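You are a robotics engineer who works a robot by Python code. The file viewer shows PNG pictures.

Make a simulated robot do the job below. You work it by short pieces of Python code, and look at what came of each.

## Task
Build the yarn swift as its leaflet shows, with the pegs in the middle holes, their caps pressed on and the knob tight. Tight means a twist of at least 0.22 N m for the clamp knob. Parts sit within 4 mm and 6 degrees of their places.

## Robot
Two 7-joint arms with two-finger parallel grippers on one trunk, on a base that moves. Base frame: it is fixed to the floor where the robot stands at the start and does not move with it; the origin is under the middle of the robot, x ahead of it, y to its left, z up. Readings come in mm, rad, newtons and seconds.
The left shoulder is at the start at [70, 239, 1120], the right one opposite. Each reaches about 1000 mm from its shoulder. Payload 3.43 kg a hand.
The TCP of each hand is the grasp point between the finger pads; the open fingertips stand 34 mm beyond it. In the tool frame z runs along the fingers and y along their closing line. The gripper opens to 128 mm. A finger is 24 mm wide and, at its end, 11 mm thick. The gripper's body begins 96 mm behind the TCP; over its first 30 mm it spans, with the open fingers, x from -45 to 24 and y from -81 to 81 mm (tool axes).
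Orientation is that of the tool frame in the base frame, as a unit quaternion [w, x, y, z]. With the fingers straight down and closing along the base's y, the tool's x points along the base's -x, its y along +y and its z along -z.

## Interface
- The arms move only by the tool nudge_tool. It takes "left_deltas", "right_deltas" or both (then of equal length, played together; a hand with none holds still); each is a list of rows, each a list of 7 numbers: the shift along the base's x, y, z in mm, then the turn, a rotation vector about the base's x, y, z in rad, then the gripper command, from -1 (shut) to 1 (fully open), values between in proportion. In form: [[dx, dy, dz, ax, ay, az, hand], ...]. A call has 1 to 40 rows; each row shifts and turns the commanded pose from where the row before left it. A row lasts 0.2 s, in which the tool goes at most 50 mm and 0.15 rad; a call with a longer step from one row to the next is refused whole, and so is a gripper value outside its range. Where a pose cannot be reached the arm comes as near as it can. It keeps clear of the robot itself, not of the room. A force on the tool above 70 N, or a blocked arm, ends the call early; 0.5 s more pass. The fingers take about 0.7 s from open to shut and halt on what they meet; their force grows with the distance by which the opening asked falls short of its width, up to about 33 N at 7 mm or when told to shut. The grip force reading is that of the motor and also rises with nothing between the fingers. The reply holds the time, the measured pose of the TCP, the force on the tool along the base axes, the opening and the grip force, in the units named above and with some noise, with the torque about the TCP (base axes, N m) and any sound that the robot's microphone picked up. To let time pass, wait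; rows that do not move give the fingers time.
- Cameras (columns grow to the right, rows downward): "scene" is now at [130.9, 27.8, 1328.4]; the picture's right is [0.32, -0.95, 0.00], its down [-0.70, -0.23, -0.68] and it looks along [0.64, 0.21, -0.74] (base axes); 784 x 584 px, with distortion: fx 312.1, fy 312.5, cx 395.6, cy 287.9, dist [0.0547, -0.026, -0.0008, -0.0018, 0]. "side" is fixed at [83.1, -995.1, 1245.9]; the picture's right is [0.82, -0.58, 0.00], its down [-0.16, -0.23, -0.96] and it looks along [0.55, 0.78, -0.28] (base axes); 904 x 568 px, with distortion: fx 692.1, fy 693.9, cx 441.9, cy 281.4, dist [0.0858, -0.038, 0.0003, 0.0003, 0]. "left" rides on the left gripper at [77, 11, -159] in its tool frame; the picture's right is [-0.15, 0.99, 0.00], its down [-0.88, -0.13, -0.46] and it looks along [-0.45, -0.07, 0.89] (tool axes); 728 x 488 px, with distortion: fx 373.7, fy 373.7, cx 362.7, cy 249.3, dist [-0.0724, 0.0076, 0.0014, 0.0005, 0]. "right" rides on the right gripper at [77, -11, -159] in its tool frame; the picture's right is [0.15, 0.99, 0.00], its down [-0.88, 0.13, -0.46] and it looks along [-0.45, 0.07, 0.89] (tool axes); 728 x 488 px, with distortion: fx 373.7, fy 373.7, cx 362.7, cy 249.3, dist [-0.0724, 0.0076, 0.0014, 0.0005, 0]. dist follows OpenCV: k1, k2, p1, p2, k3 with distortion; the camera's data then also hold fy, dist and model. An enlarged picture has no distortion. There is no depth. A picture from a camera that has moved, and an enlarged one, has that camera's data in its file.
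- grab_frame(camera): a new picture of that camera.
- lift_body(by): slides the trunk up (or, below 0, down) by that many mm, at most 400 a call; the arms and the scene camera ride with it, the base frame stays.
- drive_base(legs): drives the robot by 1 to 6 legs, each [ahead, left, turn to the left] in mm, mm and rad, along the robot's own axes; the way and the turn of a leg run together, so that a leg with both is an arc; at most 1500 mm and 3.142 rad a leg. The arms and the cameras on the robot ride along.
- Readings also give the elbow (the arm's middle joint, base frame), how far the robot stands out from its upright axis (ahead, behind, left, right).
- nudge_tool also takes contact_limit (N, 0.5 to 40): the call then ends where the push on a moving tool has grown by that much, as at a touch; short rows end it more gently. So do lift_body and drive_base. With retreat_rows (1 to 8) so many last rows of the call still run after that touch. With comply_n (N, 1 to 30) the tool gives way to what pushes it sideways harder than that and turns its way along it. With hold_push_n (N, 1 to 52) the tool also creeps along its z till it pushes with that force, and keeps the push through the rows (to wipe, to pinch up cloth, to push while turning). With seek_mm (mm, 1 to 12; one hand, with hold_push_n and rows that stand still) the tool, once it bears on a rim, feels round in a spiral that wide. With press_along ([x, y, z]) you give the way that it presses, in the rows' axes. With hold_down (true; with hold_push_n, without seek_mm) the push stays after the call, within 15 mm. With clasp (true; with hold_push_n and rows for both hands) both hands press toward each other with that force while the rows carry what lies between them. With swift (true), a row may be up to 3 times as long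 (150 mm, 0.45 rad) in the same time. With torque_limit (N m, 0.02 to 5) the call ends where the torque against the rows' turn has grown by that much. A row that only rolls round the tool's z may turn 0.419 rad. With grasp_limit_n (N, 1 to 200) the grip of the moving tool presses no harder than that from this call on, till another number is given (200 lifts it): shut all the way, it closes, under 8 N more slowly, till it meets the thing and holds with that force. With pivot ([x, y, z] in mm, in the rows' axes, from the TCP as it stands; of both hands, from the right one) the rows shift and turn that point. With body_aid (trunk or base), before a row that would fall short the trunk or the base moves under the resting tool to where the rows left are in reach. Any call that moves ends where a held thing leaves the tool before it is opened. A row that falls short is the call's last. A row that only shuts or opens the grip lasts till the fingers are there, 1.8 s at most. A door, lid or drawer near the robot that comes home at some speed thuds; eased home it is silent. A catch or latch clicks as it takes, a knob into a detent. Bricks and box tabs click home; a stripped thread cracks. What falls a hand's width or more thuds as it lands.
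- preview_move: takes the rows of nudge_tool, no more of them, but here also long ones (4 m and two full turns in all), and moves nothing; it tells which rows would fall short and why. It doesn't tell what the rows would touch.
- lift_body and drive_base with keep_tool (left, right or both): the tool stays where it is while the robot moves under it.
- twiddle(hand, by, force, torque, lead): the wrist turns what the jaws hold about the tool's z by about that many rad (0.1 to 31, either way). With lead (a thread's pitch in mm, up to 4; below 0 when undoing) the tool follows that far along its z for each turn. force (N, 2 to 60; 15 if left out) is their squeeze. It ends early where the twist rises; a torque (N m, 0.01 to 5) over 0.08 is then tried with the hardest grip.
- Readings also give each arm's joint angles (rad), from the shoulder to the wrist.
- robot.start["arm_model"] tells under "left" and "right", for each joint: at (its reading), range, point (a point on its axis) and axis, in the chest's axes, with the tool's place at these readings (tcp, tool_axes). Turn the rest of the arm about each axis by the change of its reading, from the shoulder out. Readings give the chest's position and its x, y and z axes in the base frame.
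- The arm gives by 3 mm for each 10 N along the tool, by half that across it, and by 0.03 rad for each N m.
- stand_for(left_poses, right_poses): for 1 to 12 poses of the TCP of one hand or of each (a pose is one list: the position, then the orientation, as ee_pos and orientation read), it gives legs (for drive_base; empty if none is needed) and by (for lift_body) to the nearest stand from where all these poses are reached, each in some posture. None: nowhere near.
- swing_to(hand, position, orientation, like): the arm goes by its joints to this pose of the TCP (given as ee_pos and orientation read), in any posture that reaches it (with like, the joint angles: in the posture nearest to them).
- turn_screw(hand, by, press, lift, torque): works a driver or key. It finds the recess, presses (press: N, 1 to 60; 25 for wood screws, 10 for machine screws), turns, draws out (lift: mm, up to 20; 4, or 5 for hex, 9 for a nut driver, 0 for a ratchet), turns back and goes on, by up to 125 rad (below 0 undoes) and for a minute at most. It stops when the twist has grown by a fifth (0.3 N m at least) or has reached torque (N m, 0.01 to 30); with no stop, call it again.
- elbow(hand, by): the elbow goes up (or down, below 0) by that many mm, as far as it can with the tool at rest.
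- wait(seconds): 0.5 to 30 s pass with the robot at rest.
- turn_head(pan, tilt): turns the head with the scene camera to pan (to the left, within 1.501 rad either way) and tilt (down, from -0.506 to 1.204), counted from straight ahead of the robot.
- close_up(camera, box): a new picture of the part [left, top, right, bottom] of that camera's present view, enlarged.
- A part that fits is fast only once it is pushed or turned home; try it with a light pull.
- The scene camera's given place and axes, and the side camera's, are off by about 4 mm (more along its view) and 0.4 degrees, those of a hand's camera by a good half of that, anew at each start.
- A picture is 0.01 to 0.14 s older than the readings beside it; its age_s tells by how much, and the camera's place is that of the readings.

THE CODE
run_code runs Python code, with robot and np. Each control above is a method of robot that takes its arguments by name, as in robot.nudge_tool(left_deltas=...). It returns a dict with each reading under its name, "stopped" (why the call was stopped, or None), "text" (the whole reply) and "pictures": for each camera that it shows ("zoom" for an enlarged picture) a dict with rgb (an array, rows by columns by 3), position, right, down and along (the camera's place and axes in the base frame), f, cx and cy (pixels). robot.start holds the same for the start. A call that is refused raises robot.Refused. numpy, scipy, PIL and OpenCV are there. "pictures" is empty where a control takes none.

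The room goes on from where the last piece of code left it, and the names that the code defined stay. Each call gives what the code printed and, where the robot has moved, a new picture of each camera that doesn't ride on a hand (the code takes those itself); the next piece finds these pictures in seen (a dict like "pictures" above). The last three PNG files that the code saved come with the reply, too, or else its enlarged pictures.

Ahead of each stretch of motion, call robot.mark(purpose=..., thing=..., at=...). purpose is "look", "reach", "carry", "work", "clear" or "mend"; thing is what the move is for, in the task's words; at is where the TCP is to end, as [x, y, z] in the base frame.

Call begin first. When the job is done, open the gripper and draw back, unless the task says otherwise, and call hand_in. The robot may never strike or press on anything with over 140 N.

Request:
begin()

```text
The code runs in /workdir/runs/start0.
t: 0.0
left_ee_pos: [514.8, 512.7, 1058.3]
left_orientation: [-0.001, -0.001, 1.0, -0.001]
left_contact_force: [-0.9, -0.3, 0.8]
left_ft_torque: [-0.01, 0.01, -0.01]
left_finger_gap: 128.0
left_gripper_force: 0.0
left_joint angles: [1.681, 1.248, -1.218, 1.742, 1.691, -2.012, 0.527]
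left_elbow: [232.8, 635.8, 1149.6]
right_ee_pos: [360.2, -38.4, 1080.5]
right_orientation: [-0.001, 0.001, 1.0, 0.0]
right_contact_force: [0.3, -0.5, 0.6]
right_ft_torque: [-0.02, -0.01, 0.0]
right_finger_gap: 128.0
right_gripper_force: 0.0
right_joint angles: [1.777, 0.307, -1.126, 2.239, -1.091, 1.829, -1.101]
right_elbow: [476.5, -341.8, 1221.3]
trunk travel left (down, up): [-600.0, 340.0]
robot x, y, heading: [0.3, 1.8, 0.002]
stands out: [572.0, 299.0, 713.0, 419.0]
chest position: [4.3, 2.8, 1119.5]
chest axes: [[1.0, 0.0, -0.0035], [0.0, 1.0, -0.0017], [0.0035, 0.0017, 1.0]]
head pan, tilt: [0.323, 0.824]
at 0 s; pictures: scene, side
```

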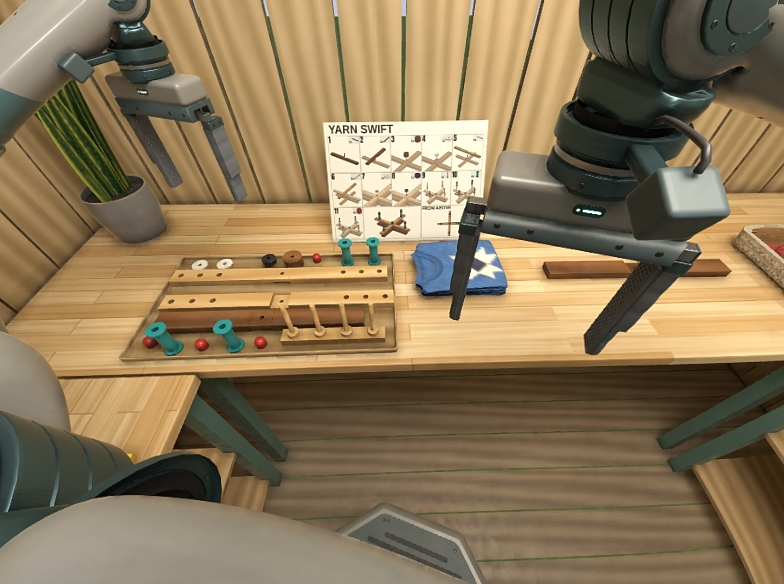

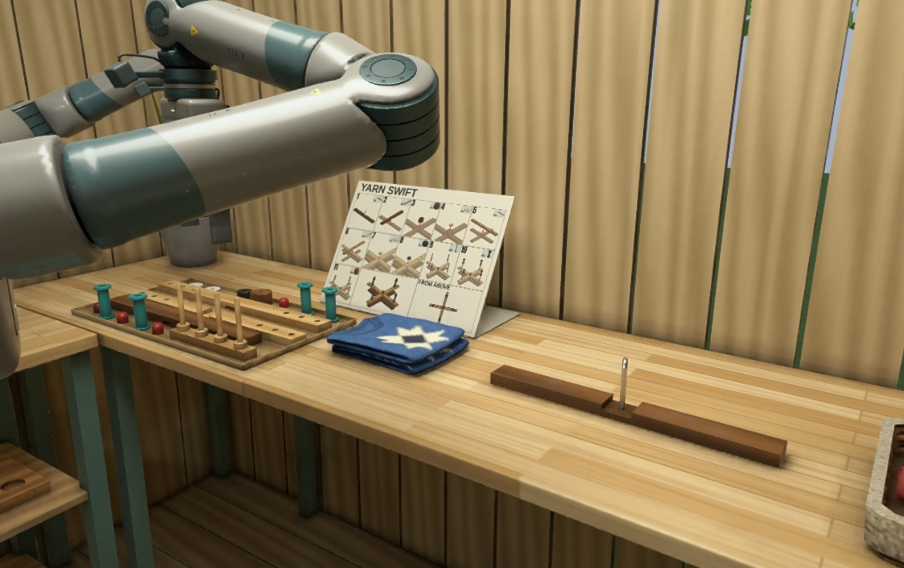

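```python
from PIL import Image
import cv2
print(robot.start.keys())
def save(p,name):
    Image.fromarray(p['rgb'] if isinstance(p,dict) else p).save(name)
r=robot.close_up(camera='scene',box=[315,110,495,250]); save(r['pictures']['zoom'],'leaf.png')
print({k:(v if k!='rgb' else v.shape) for k,v in r['pictures']['zoom'].items()})
r=robot.close_up(camera='scene',box=[115,225,405,375]); save(r['pictures']['zoom'],'tray.png')
r=robot.close_up(camera='side',box=[320,170,530,340]); save(r['pictures']['zoom'],'leaf2.png')
print(r['text'])
```

```text
dict_keys(['stopped', 'text', 't', 'left_ee_pos', 'left_orientation', 'left_contact_force', 'left_ft_torque', 'left_finger_gap', 'left_gripper_force', 'left_joint angles', 'left_elbow', 'right_ee_pos', 'right_orientation', 'right_contact_force', 'right_ft_torque', 'right_finger_gap', 'right_gripper_force', 'right_joint angles', 'right_elbow', 'trunk travel left (down, up)', 'robot x, y, heading', 'stands out', 'chest position', 'chest axes', 'head pan, tilt', 'pictures', 'arm_model'])
{'position': array([ 130.9,   27.8, 1328.4]), 'right': array([ 3.181e-01, -9.481e-01,  5.000e-04]), 'down': array([-0.6983, -0.2347, -0.6762]), 'along': array([ 0.6412,  0.2148, -0.7367]), 'f': 1329.7, 'cx': 351.8, 'cy': 744.9, 'age_s': 0.051, 'rgb': (585, 784, 3)}
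3.37 times; it has an f, cx and cy of its own
at 0 s; pictures: leaf.png, tray.png, leaf2.png
```

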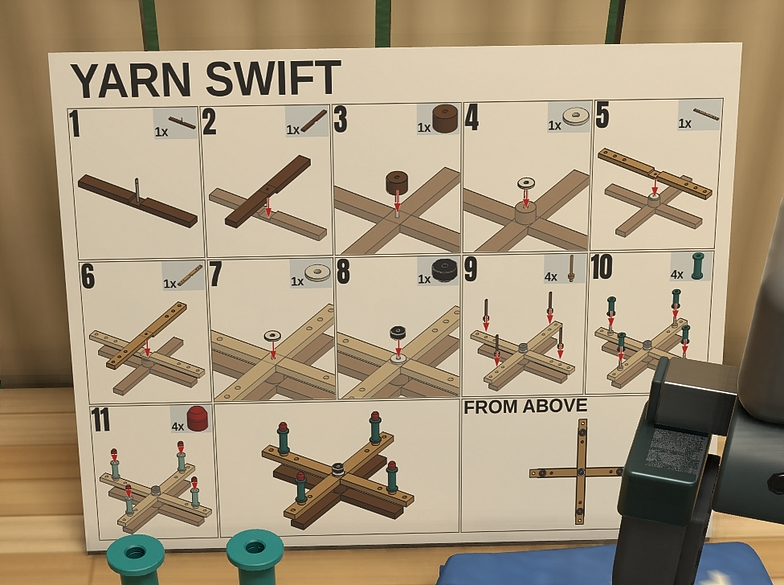

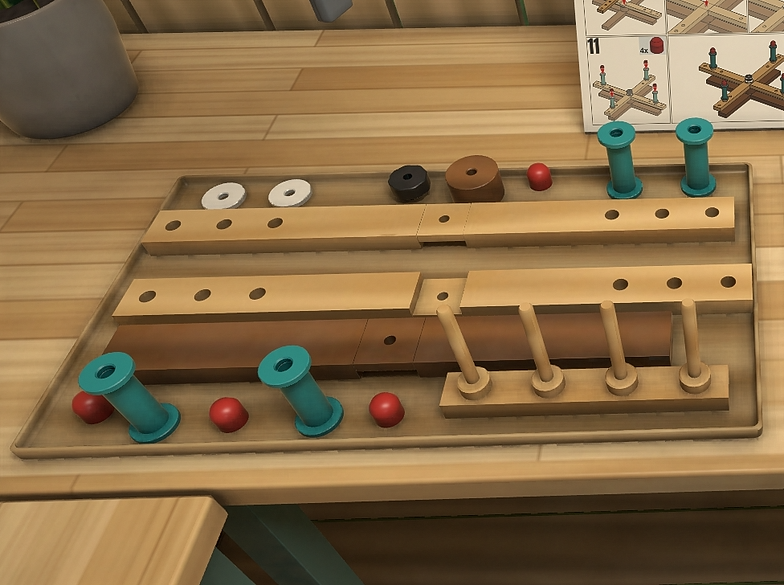

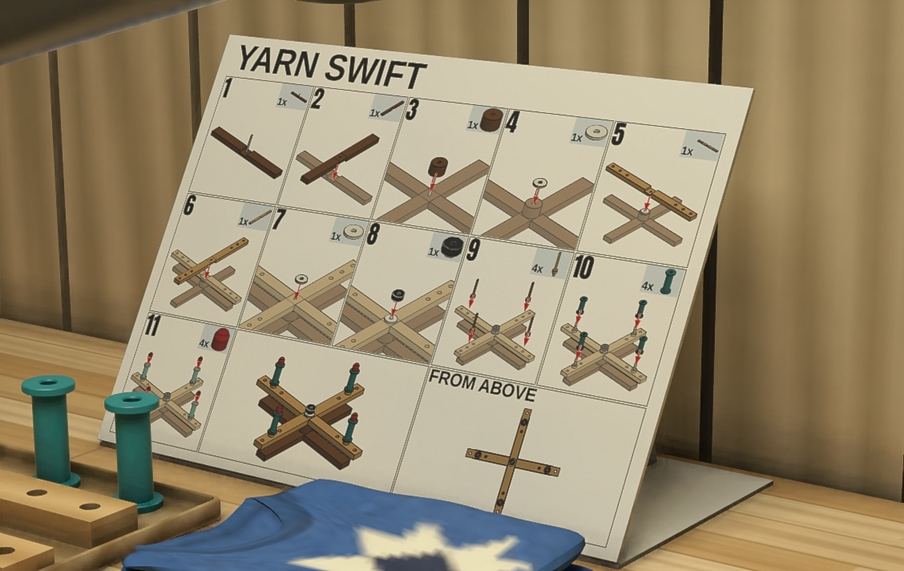

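```python
r=robot.close_up(camera='scene',box=[325,130,425,205]); save(r['pictures']['zoom'],'l1.png')
r=robot.close_up(camera='scene',box=[400,130,490,205]); save(r['pictures']['zoom'],'l2.png')
r=robot.close_up(camera='side',box=[335,255,485,335]); save(r['pictures']['zoom'],'l3.png')
print(robot.start['arm_model'])
print({k:(v if k!='rgb' else v.shape) for k,v in robot.start['pictures']['scene'].items()})
```

```text
{'left': {'at': [1.68162, 1.24774, -1.21894, 1.74184, 1.69053, -2.01202, 0.52726], 'range': [[-1.15192, 2.96706], [-0.40143, 2.56563], [-2.56563, 2.56563], [0.03491, 2.51327], [-2.86234, 2.86234], [-2.00713, 2.00713], [-3.00197, 3.00197]], 'point': [[66.0, 161.4, 0.9], [66.0, 237.5, 1.0], [106.6, 359.4, 5.9], [228.7, 634.0, 31.7], [327.5, 613.8, 81.7], [505.8, 509.4, 180.3], [506.1, 509.6, 125.3]], 'axis': [[0.0, -1.0, -0.0017], [-0.1141, -0.0017, 0.9935], [-0.3153, -0.9482, -0.0378], [0.4318, -0.1079, -0.8955], [-0.7791, 0.4557, -0.4306], [-0.5029, -0.8643, -0.0049], [-0.0059, -0.0023, 1.0]], 'slides': [False, False, False, False, False, False, False], 'tcp': [507.2, 510.0, -55.7], 'tool_axes': [[-1.0, -0.0003, -0.0059], [-0.0003, 1.0, 0.0023], [0.0059, 0.0023, -1.0]]}, 'right': {'at': [1.77622, 0.30648, -1.12486, 2.23978, -1.09066, 1.82841, -1.10043], 'range': [[-1.15192, 2.96706], [-0.40143, 2.56563], [-2.56563, 2.56563], [0.03491, 2.51327], [-2.86234, 2.86234], [-2.00713, 2.00713], [-3.00197, 3.00197]], 'point': [[66.0, -165.2, 0.3], [66.0, -241.3, 0.2], [185.9, -280.2, 25.5], [471.4, -342.7, 100.4], [451.5, -240.2, 142.5], [350.9, -43.1, 200.6], [351.2, -42.9, 145.6]], 'axis': [[0.0, -1.0, -0.0017], [0.2074, 0.0017, -0.9782], [0.9327, -0.3021, 0.1973], [-0.3144, -0.4126, 0.8549], [-0.4396, 0.8615, 0.2541], [-0.8915, -0.4531, -0.0063], [0.0059, 0.0022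, -1.0]], 'slides': [False, False, False, False, False, False, False], 'tcp': [352.3, -42.5, -35.4], 'tool_axes': [[-1.0, 0.0001, -0.0059], [0.0001, 1.0, 0.0022], [0.0059, 0.0022, -1.0]]}}
{'position': array([ 130.9,   27.8, 1328.4]), 'right': array([ 3.181e-01, -9.481e-01,  5.000e-04]), 'down': array([-0.6983, -0.2347, -0.6762]), 'along': array([ 0.6412,  0.2148, -0.7367]), 'f': 312.1, 'cx': 395.6, 'cy': 287.9, 'fy': 312.5, 'dist': array([ 0.0547, -0.026 , -0.0008, -0.0018,  0.    ]), 'model': 'radial', 'age_s': 0.051, 'rgb': (584, 784, 3)}
at 0 s; pictures: l1.png, l2.png, l3.png
```

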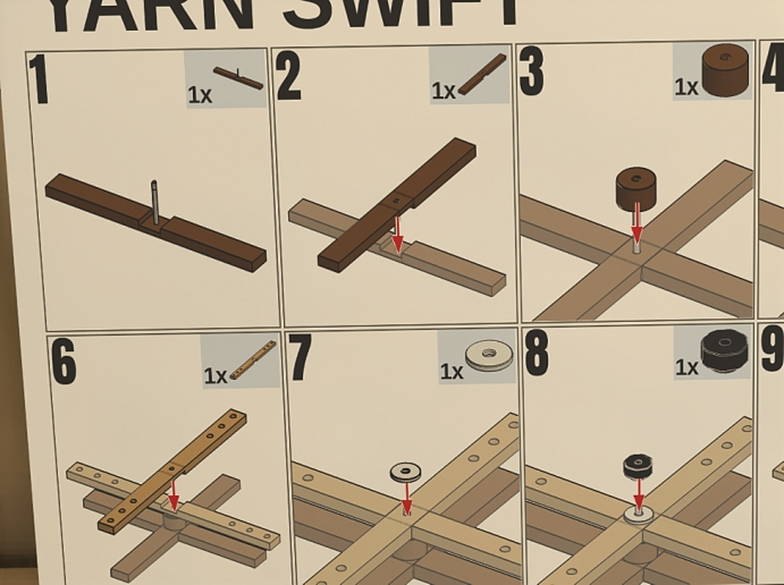

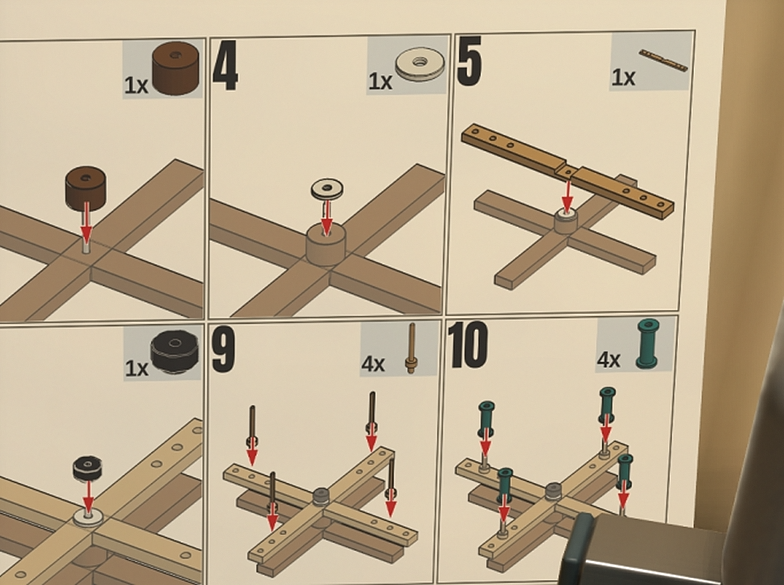

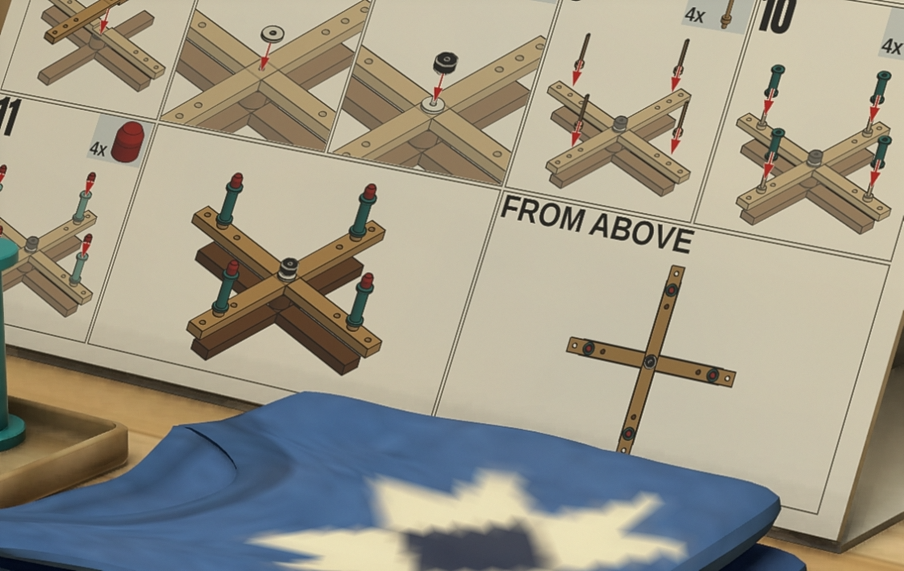

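```python
from scipy.spatial.transform import Rotation as Rot
def ray(p,u,v):
    if 'dist' in p and p['dist'] is not None:
        K=np.array([[p['f'],0,p['cx']],[0,p.get('fy',p['f']),p['cy']],[0,0,1.]])
        x,y=cv2.undistortPointsIter(np.array([[[u,v]]],float),K,np.array(p['dist'],float),None,None,(3,100,1e-9))[0,0]
    else:
        x=(u-p['cx'])/p['f']; y=(v-p['cy'])/p['f']
    d=np.array(p['right'])*x+np.array(p['down'])*y+np.array(p['along'])
    return np.array(p['position'],float), d/np.linalg.norm(d)
def onz(p,u,v,z):
    o,d=ray(p,u,v); return o+d*(z-o[2])/d[2]
def tri(*obs):
    A=np.zeros((3,3));b=np.zeros(3);rs=[]
    for p,u,v in obs:
        o,d=ray(p,u,v);M=np.eye(3)-np.outer(d,d);A+=M;b+=M@o;rs.append((o,M))
    X=np.linalg.solve(A,b)
    return X,[round(float(np.linalg.norm(M@(X-o))),2) for o,M in rs]
def proj(p,X):
    X=np.atleast_2d(X)-np.array(p['position'])
    c=np.stack([X@np.array(p['right']),X@np.array(p['down']),X@np.array(p['along'])],1)
    if 'dist' in p and p['dist'] is not None:
        K=np.array([[p['f'],0,p['cx']],[0,p.get('fy',p['f']),p['cy']],[0,0,1.]])
        return cv2.projectPoints(c,np.zeros(3),np.zeros(3),K,np.array(p['dist'],float))[0][:,0]
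    return np.stack([p['cx']+p['f']*c[:,0]/c[:,2],p['cy']+p['f']*c[:,1]/c[:,2]],1)
np.set_printoptions(precision=2,suppress=True)
Z={}
def zoom(cam,box,name):
    p=robot.close_up(camera=cam,box=[int(round(b)) for b in box])['pictures']['zoom']; Z[name]=p; save(p,name+'.png'); return p
zoom('side',[470,330,810,490],'sb')
zoom('scene',[530,215,750,320],'cb')
zoom('side',[60,260,370,390],'st')
```

```text
at 0 s; pictures: sb.png, cb.png, st.png
```

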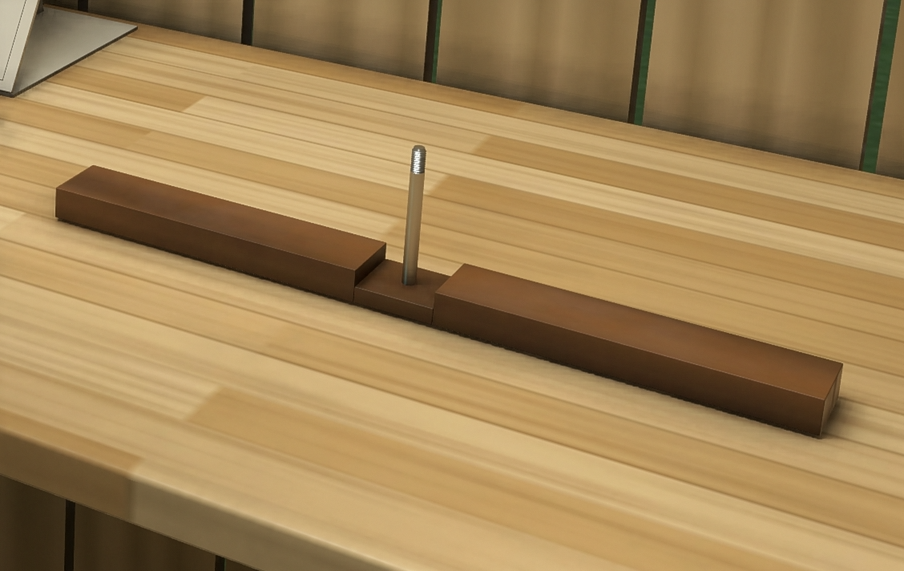

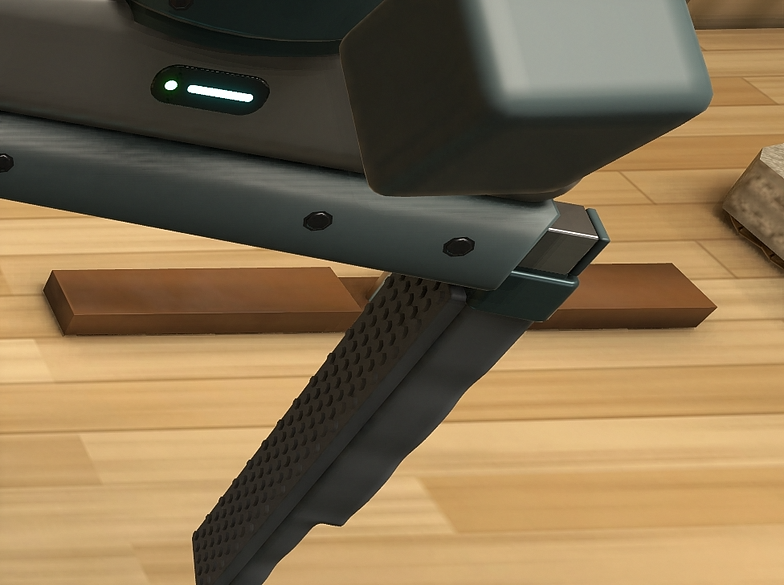

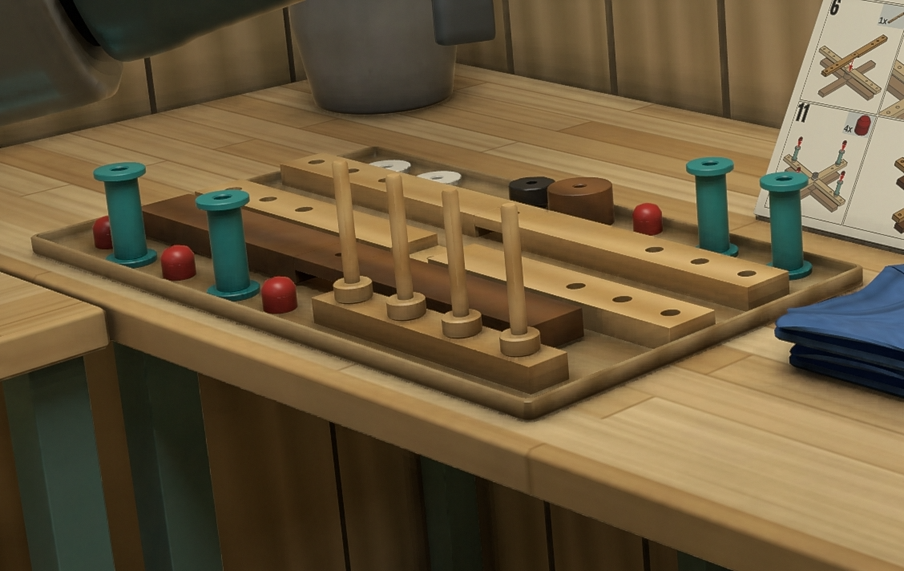

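```python
sb,cb,st=Z['sb'],Z['cb'],Z['st']
print('bar corners')
print(tri((sb,93,166),(cb,52,270)))
print(tri((sb,56,188),(cb,74,315)))
print(tri((sb,843,363),(cb,671,263)))
print(tri((sb,825,401),(cb,717,307)))
print(tri((sb,820,437),(cb,699,326)))
print(tri((sb,56,219),(cb,65,334)))
ct=zoom('scene',[115,225,405,375],'ct')
for n,a,b in [('spoolA',(119,170),(107,371)),('spoolB',(222,199),(284,365)),('spoolC',(709,164),(616,132)),('spoolD',(784,179),(695,128)),
 ('spacer',(580,184),(471,172)),('knob',(532,182),(407,176)),('w1',(389,165),(223,195)),('w2',(439,176),(290,192)),
 ('peg1',(340,160),(443,308)),('peg4',(509,205),(688,303)),('armU_h6',(747,273),(712,212)),('armU_h1',(317,161),(173,225)),('armL_h6',(670,312),(728,282)),('capD',(647,206),(539,168))]:
    print(n,tri((st,*a),(ct,*b)))
for c in ['left','right']:
    p=robot.grab_frame(camera=c)['pictures'][c]; Z[c+'0']=p; save(p,c+'0.png')
```

```text
bar corners
(array([ 819.15, -145.15,  773.8 ]), [3.28, 3.28])
(array([ 776.37, -160.03,  774.35]), [2.95, 2.95])
(array([ 965.67, -562.49,  774.63]), [3.7, 3.7])
(array([ 923.37, -577.55,  774.38]), [4.07, 4.07])
(array([ 922.47, -578.47,  755.93]), [4.84, 4.84])
(array([ 776.96, -160.73,  754.22]), [3.81, 3.81])
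spoolA (array([320.2 , 573.16, 825.31]), [1.57, 1.57])
spoolB (array([364.07, 459.11, 824.95]), [1.64, 1.64])
spoolC (array([670.97, 344.38, 826.44]), [2.48, 2.48])
spoolD (array([698.07, 278.6 , 826.88]), [2.74, 2.74])
spacer (array([620.15, 473.24, 786.84]), [0.8, 0.8])
knob (array([605.19, 536.37, 775.8 ]), [1.37, 1.37])
w1 (array([541.44, 701.94, 759.89]), [0.27, 0.27])
w2 (array([564.39, 643.25, 760.82]), [0.35, 0.35])
peg1 (array([416.82, 349.56, 870.  ]), [1.51, 1.51])
peg4 (array([473.75, 193.49, 869.61]), [1.88, 1.88])
armU_h6 (array([651.24, 246.55, 774.97]), [2.09, 2.09])
armU_h1 (array([484.72, 700.05, 773.64]), [0.71, 0.71])
armL_h6 (array([576.44, 204.08, 775.44]), [2.03, 2.03])
capD (array([652.94, 422.43, 777.24]), [1.88, 1.88])
at 0 s; pictures: ct.png, left0.png, right0.png
```

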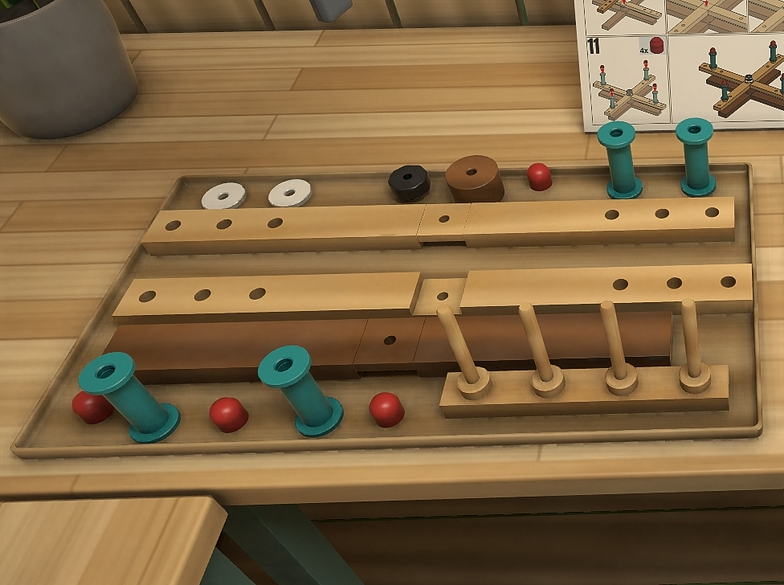

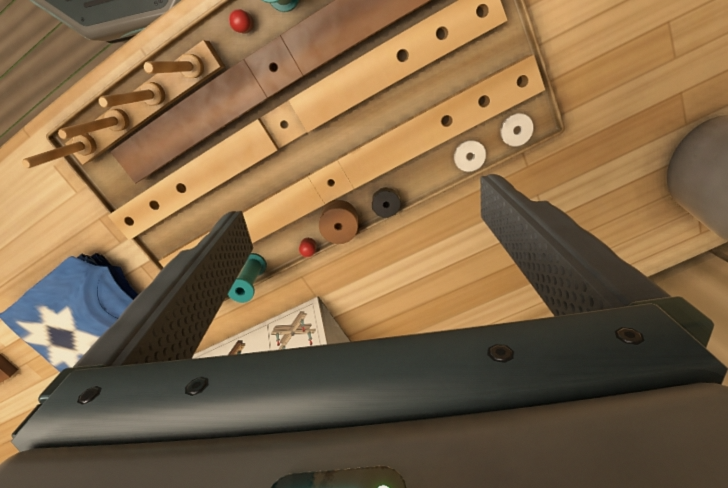

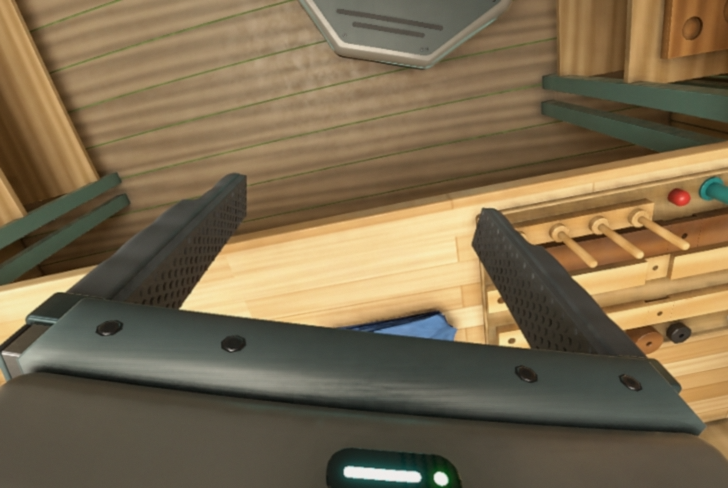

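```python
S0=robot.start['pictures']['scene']; D0=robot.start['pictures']['side']
TH=np.radians(19.4); EU=np.array([np.cos(TH),np.sin(TH),0]); EV=np.array([-np.sin(TH),np.cos(TH),0]); EZ=np.array([0,0,1.])
def uv(X): X=np.array(X); return np.array([X@EU,X@EV,X[2]])
def xy(u,v,z): return u*EU+v*EV+z*EZ
for n,px,z in [('edge',(200,372),752),('edge',(500,362),752),('edge',(770,353),752),('sidetab corner',(200,376),752),('sidetab',(165,445),752),('sidetab',(60,378),752),('back',(300,203),752),('back',(740,193),752),
  ('legL1',(283,457),0),('legL2',(276,483),0),('legR1',(663,446),0),('legR2',(675,469),0),('basefront',(385,505),200),('basefront',(465,535),200),('shelfR',(692,467),250),('shelfR',(745,583),250),('shelfL',(268,480),250),('basket',(735,240),800),('pot',(138,240),752),('shirt',(416,283),780),('shirt',(508,283),780),('shirt',(490,241),780)]:
    print(n,uv(onz(S0,*px,z)))
print('leaflet', uv(tri((S0,324,122),(D0,359,181))[0]), uv(tri((S0,489,120),(D0,515,196))[0]))
L0=Z['left0']
zoom('left',[20,0,330,210],'lz1'); zoom('left',[290,40,580,260],'lz2'); zoom('scene',[270,290,400,355],'cpegs')
```

```text
edge [441.75 363.92 752.  ]
edge [ 452.86 -236.27  752.  ]
edge [ 466.99 -798.73  752.  ]
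sidetab corner [433.18 360.44 752.  ]
sidetab [308.77 366.98 752.  ]
sidetab [434.41 625.   752.  ]
back [1045.3   283.71  752.  ]
back [ 1075.99 -1191.81   752.  ]
legL1 [483.8  405.31  -0.  ]
legL2 [399.75 410.29   0.  ]
legR1 [  504.23 -1063.08     0.  ]
legR2 [  424.53 -1061.57     0.  ]
basefront [296.69  10.38 200.  ]
basefront [ 224.83 -215.01  200.  ]
shelfR [ 373.86 -920.17  250.  ]
shelfR [  96.95 -903.49  250.  ]
shelfL [357.72 355.22 250.  ]
basket [ 772.64 -910.82  800.  ]
pot [854.78 697.76 752.  ]
shirt [651.38 -74.59 780.  ]
shirt [ 648.   -295.95  780.  ]
shirt [ 807.03 -287.39  780.  ]
leaflet [ 985.12  151.25 1017.64] [ 992.47 -269.12 1019.06]
at 0 s; pictures: lz1.png, lz2.png, cpegs.png
```

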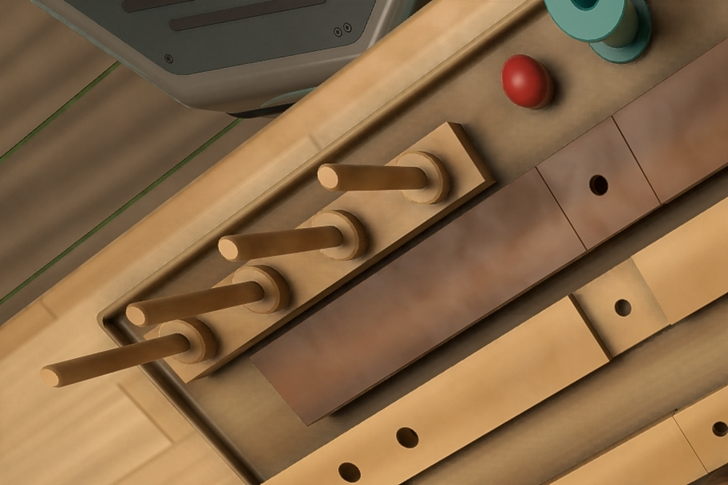

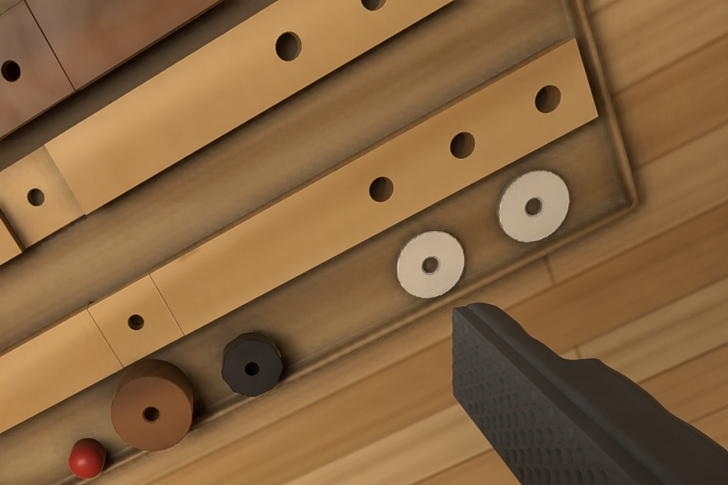

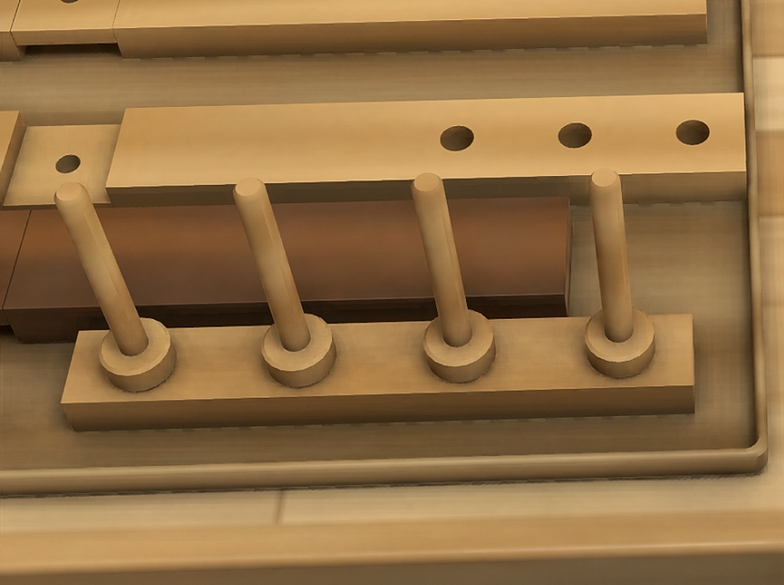

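```python
from scipy.optimize import least_squares
AM=robot.start['arm_model']
def fk(side,q):
    m=AM[side]; R=np.eye(3); t=np.zeros(3); pts=[]
    for i in range(7):
        a=np.array(m['axis'][i]); a=a/np.linalg.norm(a); p=np.array(m['point'][i])
        pts.append(R@p+t)
        Ri=Rot.from_rotvec(a*(q[i]-m['at'][i])).as_matrix()
        t=R@(p-Ri@p)+t; R=R@Ri
    return R@np.array(m['tcp'])+t, R@np.array(m['tool_axes']).T, np.array(pts)
for q4 in [0.035,0.2,0.4,0.6,0.8,1.0,1.4]:
    q=np.array(AM['left']['at']); q[3]=q4; P=fk('left',q)[2]; print(q4,np.linalg.norm(P[5]-P[1]))
q=np.array([1.57,0,0,0.035,0,0,0]); print(fk('left',q))
def Rdown(yaw):  # tool frame with fingers down; yaw=0: tool x along -x
    return Rot.from_euler('z',yaw).as_matrix()@np.diag([-1.,1,-1])
def quat(R): q=Rot.from_matrix(R).as_quat(); return [q[3],q[0],q[1],q[2]]
def qR(q): return Rot.from_quat([q[1],q[2],q[3],q[0]]).as_matrix()
poses=[list(xy(u,v,z))+quat(Rdown(TH+np.radians(a))) for u,v,z,a in [(743,482,790,0),(702,-630,900,-60),(495,480,800,30),(560,230,790,0)]]
print(robot.stand_for(left_poses=poses))
poses2=[list(xy(u,v,z))+quat(Rdown(TH+np.radians(a))) for u,v,z,a in [(743,482,790,0),(702,-830,950,-60),(902,-630,950,-30),(502,-630,950,-60),(702,-430,950,-30),(495,480,800,30),(510,25,860,0)]]
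print(robot.stand_for(left_poses=poses2))
```

```text
0.035 766.1057101525734
0.2 767.8290138312881
0.4 763.0165690140769
0.6 750.6915560102383
0.8 730.9827304280161
1.0 704.0967961365764
1.4 630.0053133564784
(array([1067.82,  237.36,   23.68]), array([[ 0.04, -0.  ,  1.  ],
       [ 0.  ,  1.  ,  0.  ],
       [-1.  ,  0.  ,  0.04]]), array([[ 66.  , 161.4 ,   0.9 ],
       [ 66.  , 237.5 ,   1.  ],
       [194.57, 237.45,   1.38],
       [494.34, 237.42,  34.79],
       [603.2 , 237.41,   6.17],
       [831.98, 237.32,  14.82],
       [886.94, 237.37,  16.83]]))
{'stopped': None, 'text': 'legs: [[375.0, -150.0, 0.0]]\nby: 0.0', 'legs': [[375.0, -150.0, 0.0]], 'by': 0.0, 'pictures': {}}
{'stopped': None, 'text': 'legs: None\nby: None', 'legs': None, 'by': None, 'pictures': {}}
at 0 s; pictures: scene, side
```

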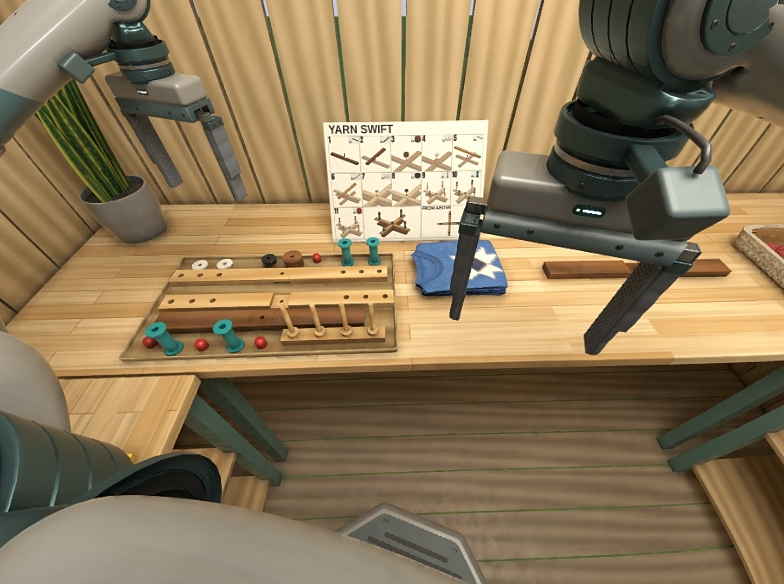

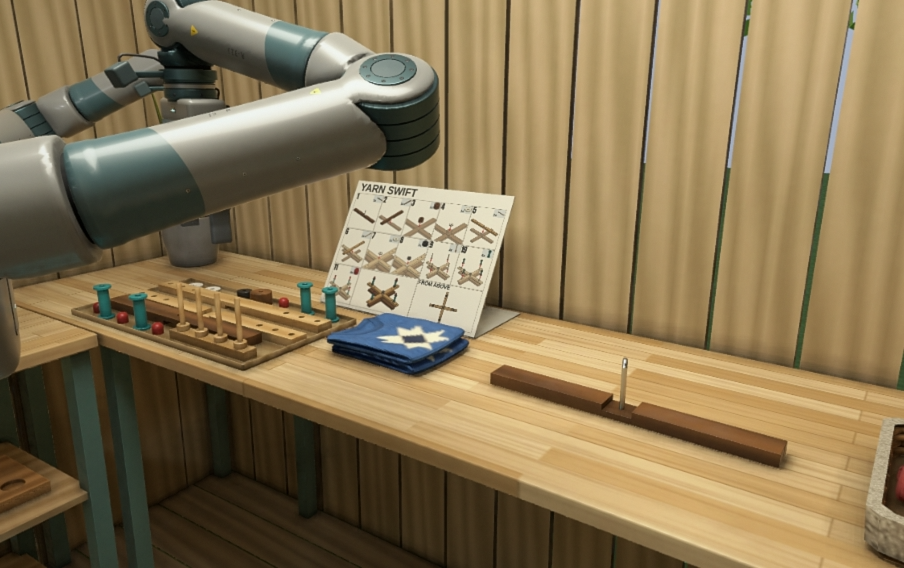

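```python
rs=[robot.grab_frame(camera='left') for i in range(8)]
print(rs[0].keys()); print(rs[0]['text'])
print(np.array([r['pictures']['left']['position'] for r in rs]))
np.set_printoptions(precision=4,suppress=True)
print(np.array([r['pictures']['left']['along'] for r in rs]))
print(np.array([r['left_ee_pos'] for r in rs]) if 'left_ee_pos' in rs[0] else None)
print(np.array([r['left_orientation'] for r in rs]) if 'left_ee_pos' in rs[0] else None)
np.set_printoptions(precision=2,suppress=True)
def ortho(p,u0,u1,v0,v1,z,s=2.0,grid=None):
    # top view: picture up = +u, picture left = +v
    us=np.arange(u1,u0,-1/s); vs=np.arange(v1,v0,-1/s)
    V,U=np.meshgrid(vs,us)
    X=U[...,None]*EU+V[...,None]*EV+z*EZ
    px=proj(p,X.reshape(-1,3)).reshape(*U.shape,2).astype(np.float32)
    im=cv2.remap(p['rgb'],px[...,0],px[...,1],cv2.INTER_CUBIC)
    if grid:
        for u in np.arange(np.ceil(u0/grid)*grid,u1,grid):
            y=int(round((u1-u)*s)); cv2.line(im,(0,y),(8,y),(0,0,255),1); cv2.putText(im,str(int(u)),(10,y+4),0,0.4,(0,0,255),1)
        for v in np.arange(np.ceil(v0/grid)*grid,v1,grid):
            x=int(round((v1-v)*s)); cv2.line(im,(x,0),(x,8),(0,0,255),1); cv2.putText(im,str(int(v)),(x-12,20),0,0.4,(0,0,255),1)
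    return im
save(ortho(L0,440,800,-40,560,774,2.0,50),'o1.png')
```

```text
dict_keys(['stopped', 'text', 'taken', 'pictures'])
taken
[[ 437.8  525.7 1218.6]
 [ 437.8  525.7 1218.6]
 [ 437.8  525.7 1218.6]
 [ 437.8  525.7 1218.6]
 [ 437.8  525.7 1218.6]
 [ 437.8  525.7 1218.6]
 [ 437.8  525.7 1218.6]
 [ 437.8  525.7 1218.6]]
[[ 0.4494 -0.0676 -0.8908]
 [ 0.4494 -0.0676 -0.8908]
 [ 0.4494 -0.0676 -0.8908]
 [ 0.4494 -0.0676 -0.8908]
 [ 0.4494 -0.0676 -0.8908]
 [ 0.4494 -0.0676 -0.8908]
 [ 0.4494 -0.0676 -0.8908]
 [ 0.4494 -0.0676 -0.8908]]
None
None
at 0 s; pictures: o1.png
```

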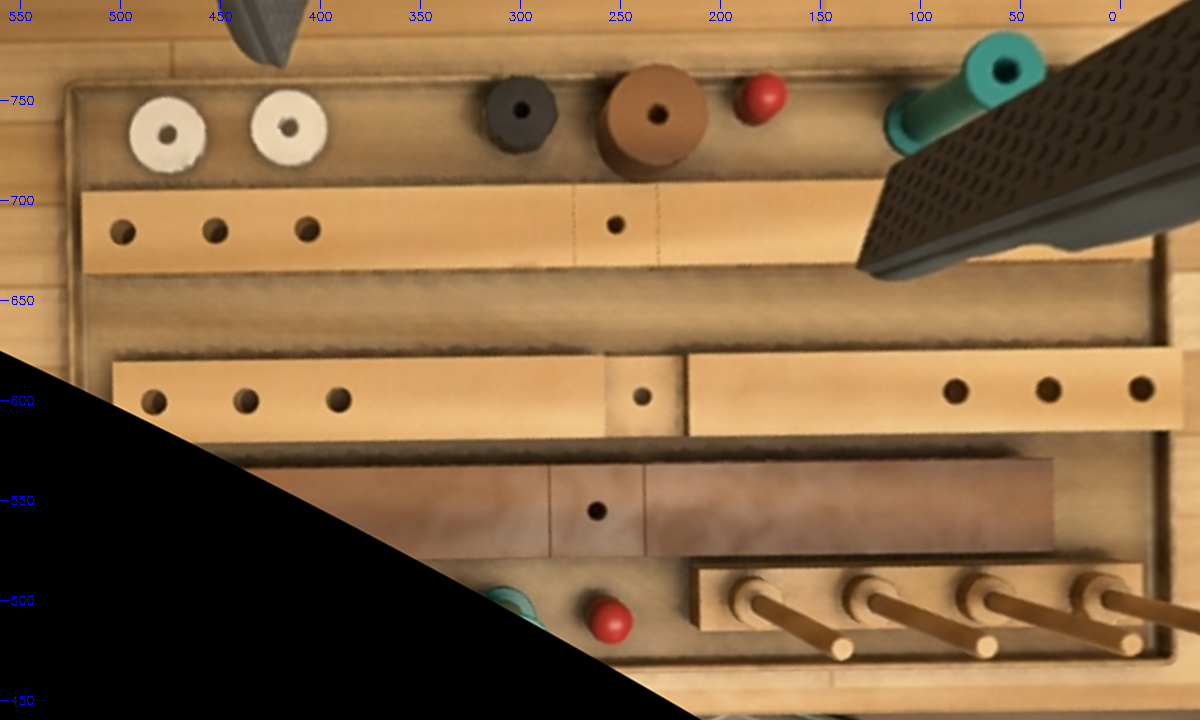

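```python
zoom('scene',[425,200,565,330],'f1'); zoom('scene',[130,110,270,210],'f2'); zoom('left',[215,45,345,145],'lz3')
```

```text
at 0 s; pictures: f1.png, f2.png, lz3.png
```

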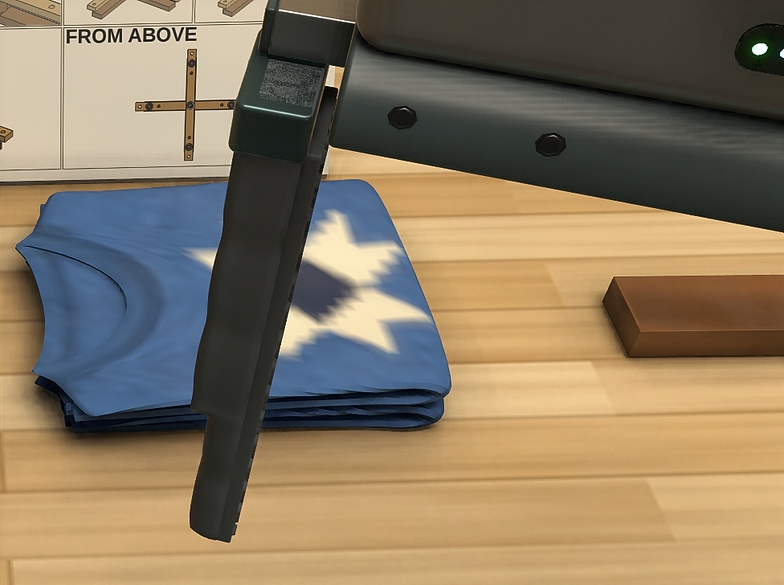

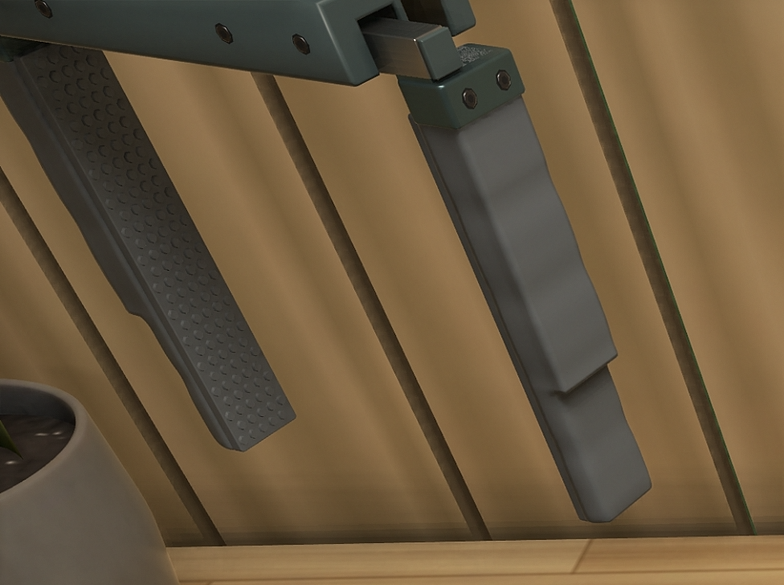

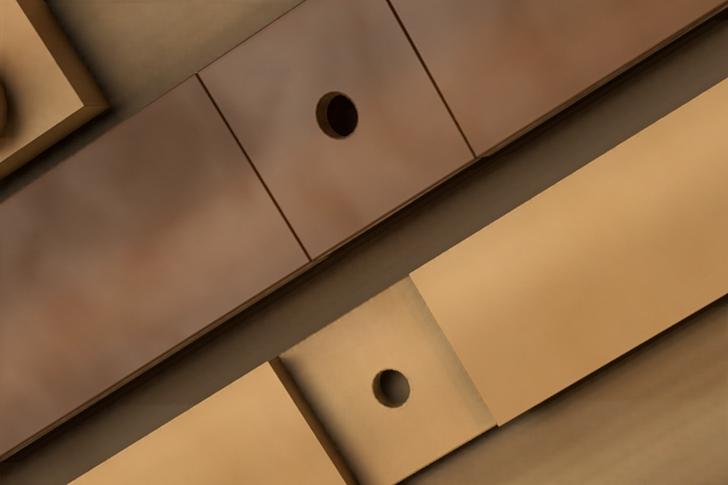

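```python
from scipy import ndimage as ndi
from PIL import ImageDraw
print(robot.start['left_orientation'],robot.start['left_ee_pos'])
CAL={c:np.zeros(6) for c in ['left','right','scene','side']}   # shift (mm) and turn (rad) in the camera's own axes
def axes(p):
    A=np.array([p['right'],p['down'],p['along']],float).T
    U,_,Vt=np.linalg.svd(A); return U@Vt
def cor(p,c=None):
    c=CAL[p['cam']] if c is None else c
    A=axes(p); A2=A@Rot.from_rotvec(c[3:]).as_matrix()
    q=dict(p); q['position']=np.array(p['position'])+A@c[:3]; q['right'],q['down'],q['along']=A2.T; return q
def full(cam):
    p=robot.grab_frame(camera=cam)['pictures'][cam]; p['cam']=cam; return p
def look(cam,X,size,F=None,zmax=6):
    F=F or full(cam); H,W=F['rgb'].shape[:2]; c=cor(F)
    px=proj(c,X)[0]; d=(np.array(X)-c['position'])@c['along']
    w=max(size*F['f']/d*W/H,W/zmax); h=w*H/W
    if w>W: w,h=W,H
    if not(0<px[0]<W and 0<px[1]<H): return None
    x0=np.clip(px[0]-w/2,0,W-w); y0=np.clip(px[1]-h/2,0,H-h)
    p=robot.close_up(camera=cam,box=[float(x0),float(y0),float(x0+w),float(y0+h)])['pictures']['zoom']; p['cam']=cam; return p
def samp(p,X,sig=1.0):
    key='_g%.1f'%sig
    if key not in p: p[key]=cv2.GaussianBlur(p['rgb'].astype(np.float32),(0,0),sig)
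    px=proj(cor(p),X.reshape(-1,3)).reshape(*X.shape[:-1],2).astype(np.float32)
    H,W=p['rgb'].shape[:2]
    ok=(px[...,0]>1)&(px[...,0]<W-2)&(px[...,1]>1)&(px[...,1]<H-2)
    return cv2.remap(p[key],px[...,0],px[...,1],cv2.INTER_LINEAR),ok
def circ(p,X0,r,search=6,rtol=0.25,arc=None,band=1.0,fixr=False,sig=1.0):
    """horizontal circle near X0 (its z is kept); gives centre, radius, rms, share of inliers"""
    X0=np.array(X0,float); c=cor(p); mmpx=np.linalg.norm(X0-c['position'])/p['f']
    st=max(min(0.25,r/20),mmpx*0.5); R=r*(1+rtol)+search+2
    g=np.arange(-R,R+st,st); GX,GY=np.meshgrid(g,g)
    im,ok=samp(p,X0+GX[...,None]*EU+GY[...,None]*EV,sig)
    gx=np.gradient(im,axis=1); gy=np.gradient(im,axis=0)
    ang=np.radians(np.arange(0,360,5.) if arc is None else np.concatenate([np.arange(a,b,3.) for a,b in np.atleast_2d(arc)]))
    best=(-1,)
    n=int(search/st); m=len(g); mid=int(round(R/st))
    for rr in ([r] if rtol==0 else np.arange(r*(1-rtol),r*(1+rtol)+1e-6,max(st,r*rtol/8))):
        acc=np.zeros((2*n+1,2*n+1))
        for a in ang[::2]:
            i=mid+int(round(rr*np.sin(a)/st)); j=mid+int(round(rr*np.cos(a)/st))
            sl=(slice(i-n,i+n+1),slice(j-n,j+n+1))
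            acc+=np.sqrt(np.linalg.norm(gx[sl]*np.cos(a)+gy[sl]*np.sin(a),axis=-1))*ok[sl]
        k=np.unravel_index(acc.argmax(),acc.shape)
        if acc[k]>best[0]: best=(acc[k],g[mid-n+k[1]],g[mid-n+k[0]],rr)
    x=np.array(best[1:])
    for it in range(2):
        t=np.linspace(-band,band,41)
        D=np.cos(ang)[:,None]*EU+np.sin(ang)[:,None]*EV
        P=X0+x[0]*EU+x[1]*EV+D[:,None,:]*(x[2]+t)[None,:,None]
        im,ok=samp(p,P,sig); gm=np.linalg.norm(np.gradient(im,axis=1),axis=-1); gm=ndi.gaussian_filter1d(gm,1.5,axis=1)
        k=gm.argmax(1); good=(k>1)&(k<39)&ok.all(1); w=gm.max(1); good&=w>0.25*np.median(w)
        if good.sum()<6: return None
        pts=np.stack([x[0]+np.cos(ang)*(x[2]+t[k]),x[1]+np.sin(ang)*(x[2]+t[k])],1)[good]
        f=lambda y:np.hypot(pts[:,0]-y[0],pts[:,1]-y[1])-(r if fixr else y[2])
        s=least_squares(f,x,loss='cauchy',f_scale=max(0.08,0.5*mmpx)); x=s.x
        if fixr: x[2]=r
    e=f(x); inl=np.abs(e)<max(0.25,1.5*mmpx)
    C=X0+x[0]*EU+x[1]*EV
    return dict(C=C,r=x[2],rms=float(np.sqrt(np.mean(e[inl]**2))) if inl.any() else 9,inl=inl.sum()/len(ang),px=proj(c,C)[0],p=p)
def tile(fit,S=200,pad=1.7):
    p=fit['p']; c=cor(p); a=np.linspace(0,2*np.pi,24,endpoint=False)
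    q=proj(c,fit['C']+fit['r']*(np.cos(a)[:,None]*EU+np.sin(a)[:,None]*EV)); h=np.abs(q-fit['px']).max()*pad
    k=S/(2*h); M=np.array([[k,0,S/2-k*fit['px'][0]],[0,k,S/2-k*fit['px'][1]]])
    im=cv2.warpAffine(p['rgb'],M,(S,S),flags=cv2.INTER_CUBIC)
    for x,y in q@M[:,:2].T+M[:,2]: cv2.circle(im,(int(x*16),int(y*16)),14,(0,255,0),-1,cv2.LINE_AA,4)
    return im
def sheet(fits,name,S=150,n=8):
    T=[]
    for k,f in fits:
        t=tile(f,S) if f else np.zeros((S,S,3),np.uint8); cv2.putText(t,str(k),(2,12),0,0.4,(255,255,0),1); T.append(t)
    n=min(n,len(T))
    while len(T)%n: T.append(np.zeros((S,S,3),np.uint8))
    save(np.vstack([np.hstack(T[i:i+n]) for i in range(0,len(T),n)]),name)
# first guesses, from the left camera's view
def fromL(u,v,z): 
    o=np.array(L0['position']); X=xy(u,v,774); return o+(X-o)*(z-o[2])/(774-o[2])
G={'U1':(684,498.5,778,6),'U2':(685,452,778,6),'U3':(685.5,406,778,6),'U0':(688,252,778,4.5),
   'L1':(599,483,778,6),'L2':(600,437,778,6),'L3':(600,390.5,778,6),'L0':(602,239,769,4.5),'L4':(604.5,82,778,6),'L5':(605,35.5,778,6),'L6':(605.5,-11,778,6),
   'B0':(544.5,261.5,780,4.5),'w1':(733,476,764,19),'w2':(736.5,415.5,764,19),'sp':(742.5,231,790,4.5),'kn':(745.5,299,778,4)}
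PT={k:fromL(*g[:3]) for k,g in G.items()}; RAD={k:g[3] for k,g in G.items()}
fits=[]; OBS=[]
for cam in ['left','scene']:
    F=full(cam)
    for k in G:
        p=look(cam,PT[k],50,F); f=circ(p,PT[k],RAD[k],search=3 if cam=='left' else 11,rtol=0.15,band=1.0 if cam=='left' else 1.5) if p else None
        fits.append((cam+k,f))
        if f: print(cam,k,uv(f['C']),'r %.2f rms %.2f inl %.2f'%(f['r'],f['rms'],f['inl']))
sheet(fits,'fits.png')
```

```text
[-0.001, -0.001, 1.0, -0.001] [514.8, 512.7, 1058.3]
left U1 [683.77 497.75 778.  ] r 6.51 rms 0.03 inl 1.00
left U2 [684.48 452.01 778.  ] r 6.51 rms 0.03 inl 1.00
left U3 [685.23 406.12 778.  ] r 6.51 rms 0.04 inl 1.00
left U0 [687.58 253.22 778.  ] r 4.71 rms 0.05 inl 1.00
left L1 [599.33 482.31 778.  ] r 6.50 rms 0.04 inl 1.00
left L2 [599.99 436.62 778.  ] r 6.51 rms 0.04 inl 1.00
left L3 [600.63 390.79 778.  ] r 6.50 rms 0.03 inl 1.00
left L0 [602.75 237.91 769.  ] r 4.72 rms 0.04 inl 1.00
left L4 [604.87  84.77 778.  ] r 6.56 rms 0.04 inl 1.00
left L5 [605.53  38.75 778.  ] r 6.56 rms 0.04 inl 1.00
left L6 [606.14  -7.4  778.  ] r 6.55 rms 0.04 inl 1.00
left B0 [545.63 262.94 780.  ] r 4.87 rms 0.07 inl 1.00
left w1 [736.62 479.74 764.  ] r 19.22 rms 0.07 inl 1.00
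left w2 [740.36 417.51 764.  ] r 19.22 rms 0.09 inl 1.00
left sp [737.86 235.94 790.  ] r 4.53 rms 0.03 inl 0.85
left kn [744.35 300.03 778.  ] r 4.37 rms 0.07 inl 1.00
scene U1 [685.89 495.25 778.  ] r 6.33 rms 0.10 inl 1.00
scene U2 [686.68 450.31 778.  ] r 6.36 rms 0.10 inl 1.00
scene U3 [687.84 405.62 778.  ] r 6.38 rms 0.10 inl 1.00
scene U0 [690.75 255.68 778.  ] r 4.58 rms 0.11 inl 1.00
scene L1 [603.21 480.22 778.  ] r 6.38 rms 0.10 inl 1.00
scene L2 [604.   435.26 778.  ] r 6.39 rms 0.09 inl 1.00
scene L3 [604.82 390.39 778.  ] r 6.39 rms 0.08 inl 1.00
scene L0 [607.48 240.39 769.  ] r 4.60 rms 0.09 inl 1.00
scene L4 [610.61  90.52 778.  ] r 6.39 rms 0.08 inl 1.00
scene L5 [611.54  45.46 778.  ] r 6.40 rms 0.08 inl 1.00
scene L6 [612.31   0.36 778.  ] r 6.40 rms 0.08 inl 1.00
scene B0 [553.25 266.51 780.  ] r 4.60 rms 0.07 inl 1.00
scene w1 [738.44 478.09 764.  ] r 18.87 rms 0.20 inl 0.88
scene w2 [742.57 417.16 764.  ] r 18.86 rms 0.15 inl 1.00
scene sp [739.4 238.4 790. ] r 4.39 rms 0.13 inl 1.00
scene kn [747.8  303.25 778.  ] r 4.24 rms 0.11 inl 1.00
at 0 s; pictures: fits.png
```

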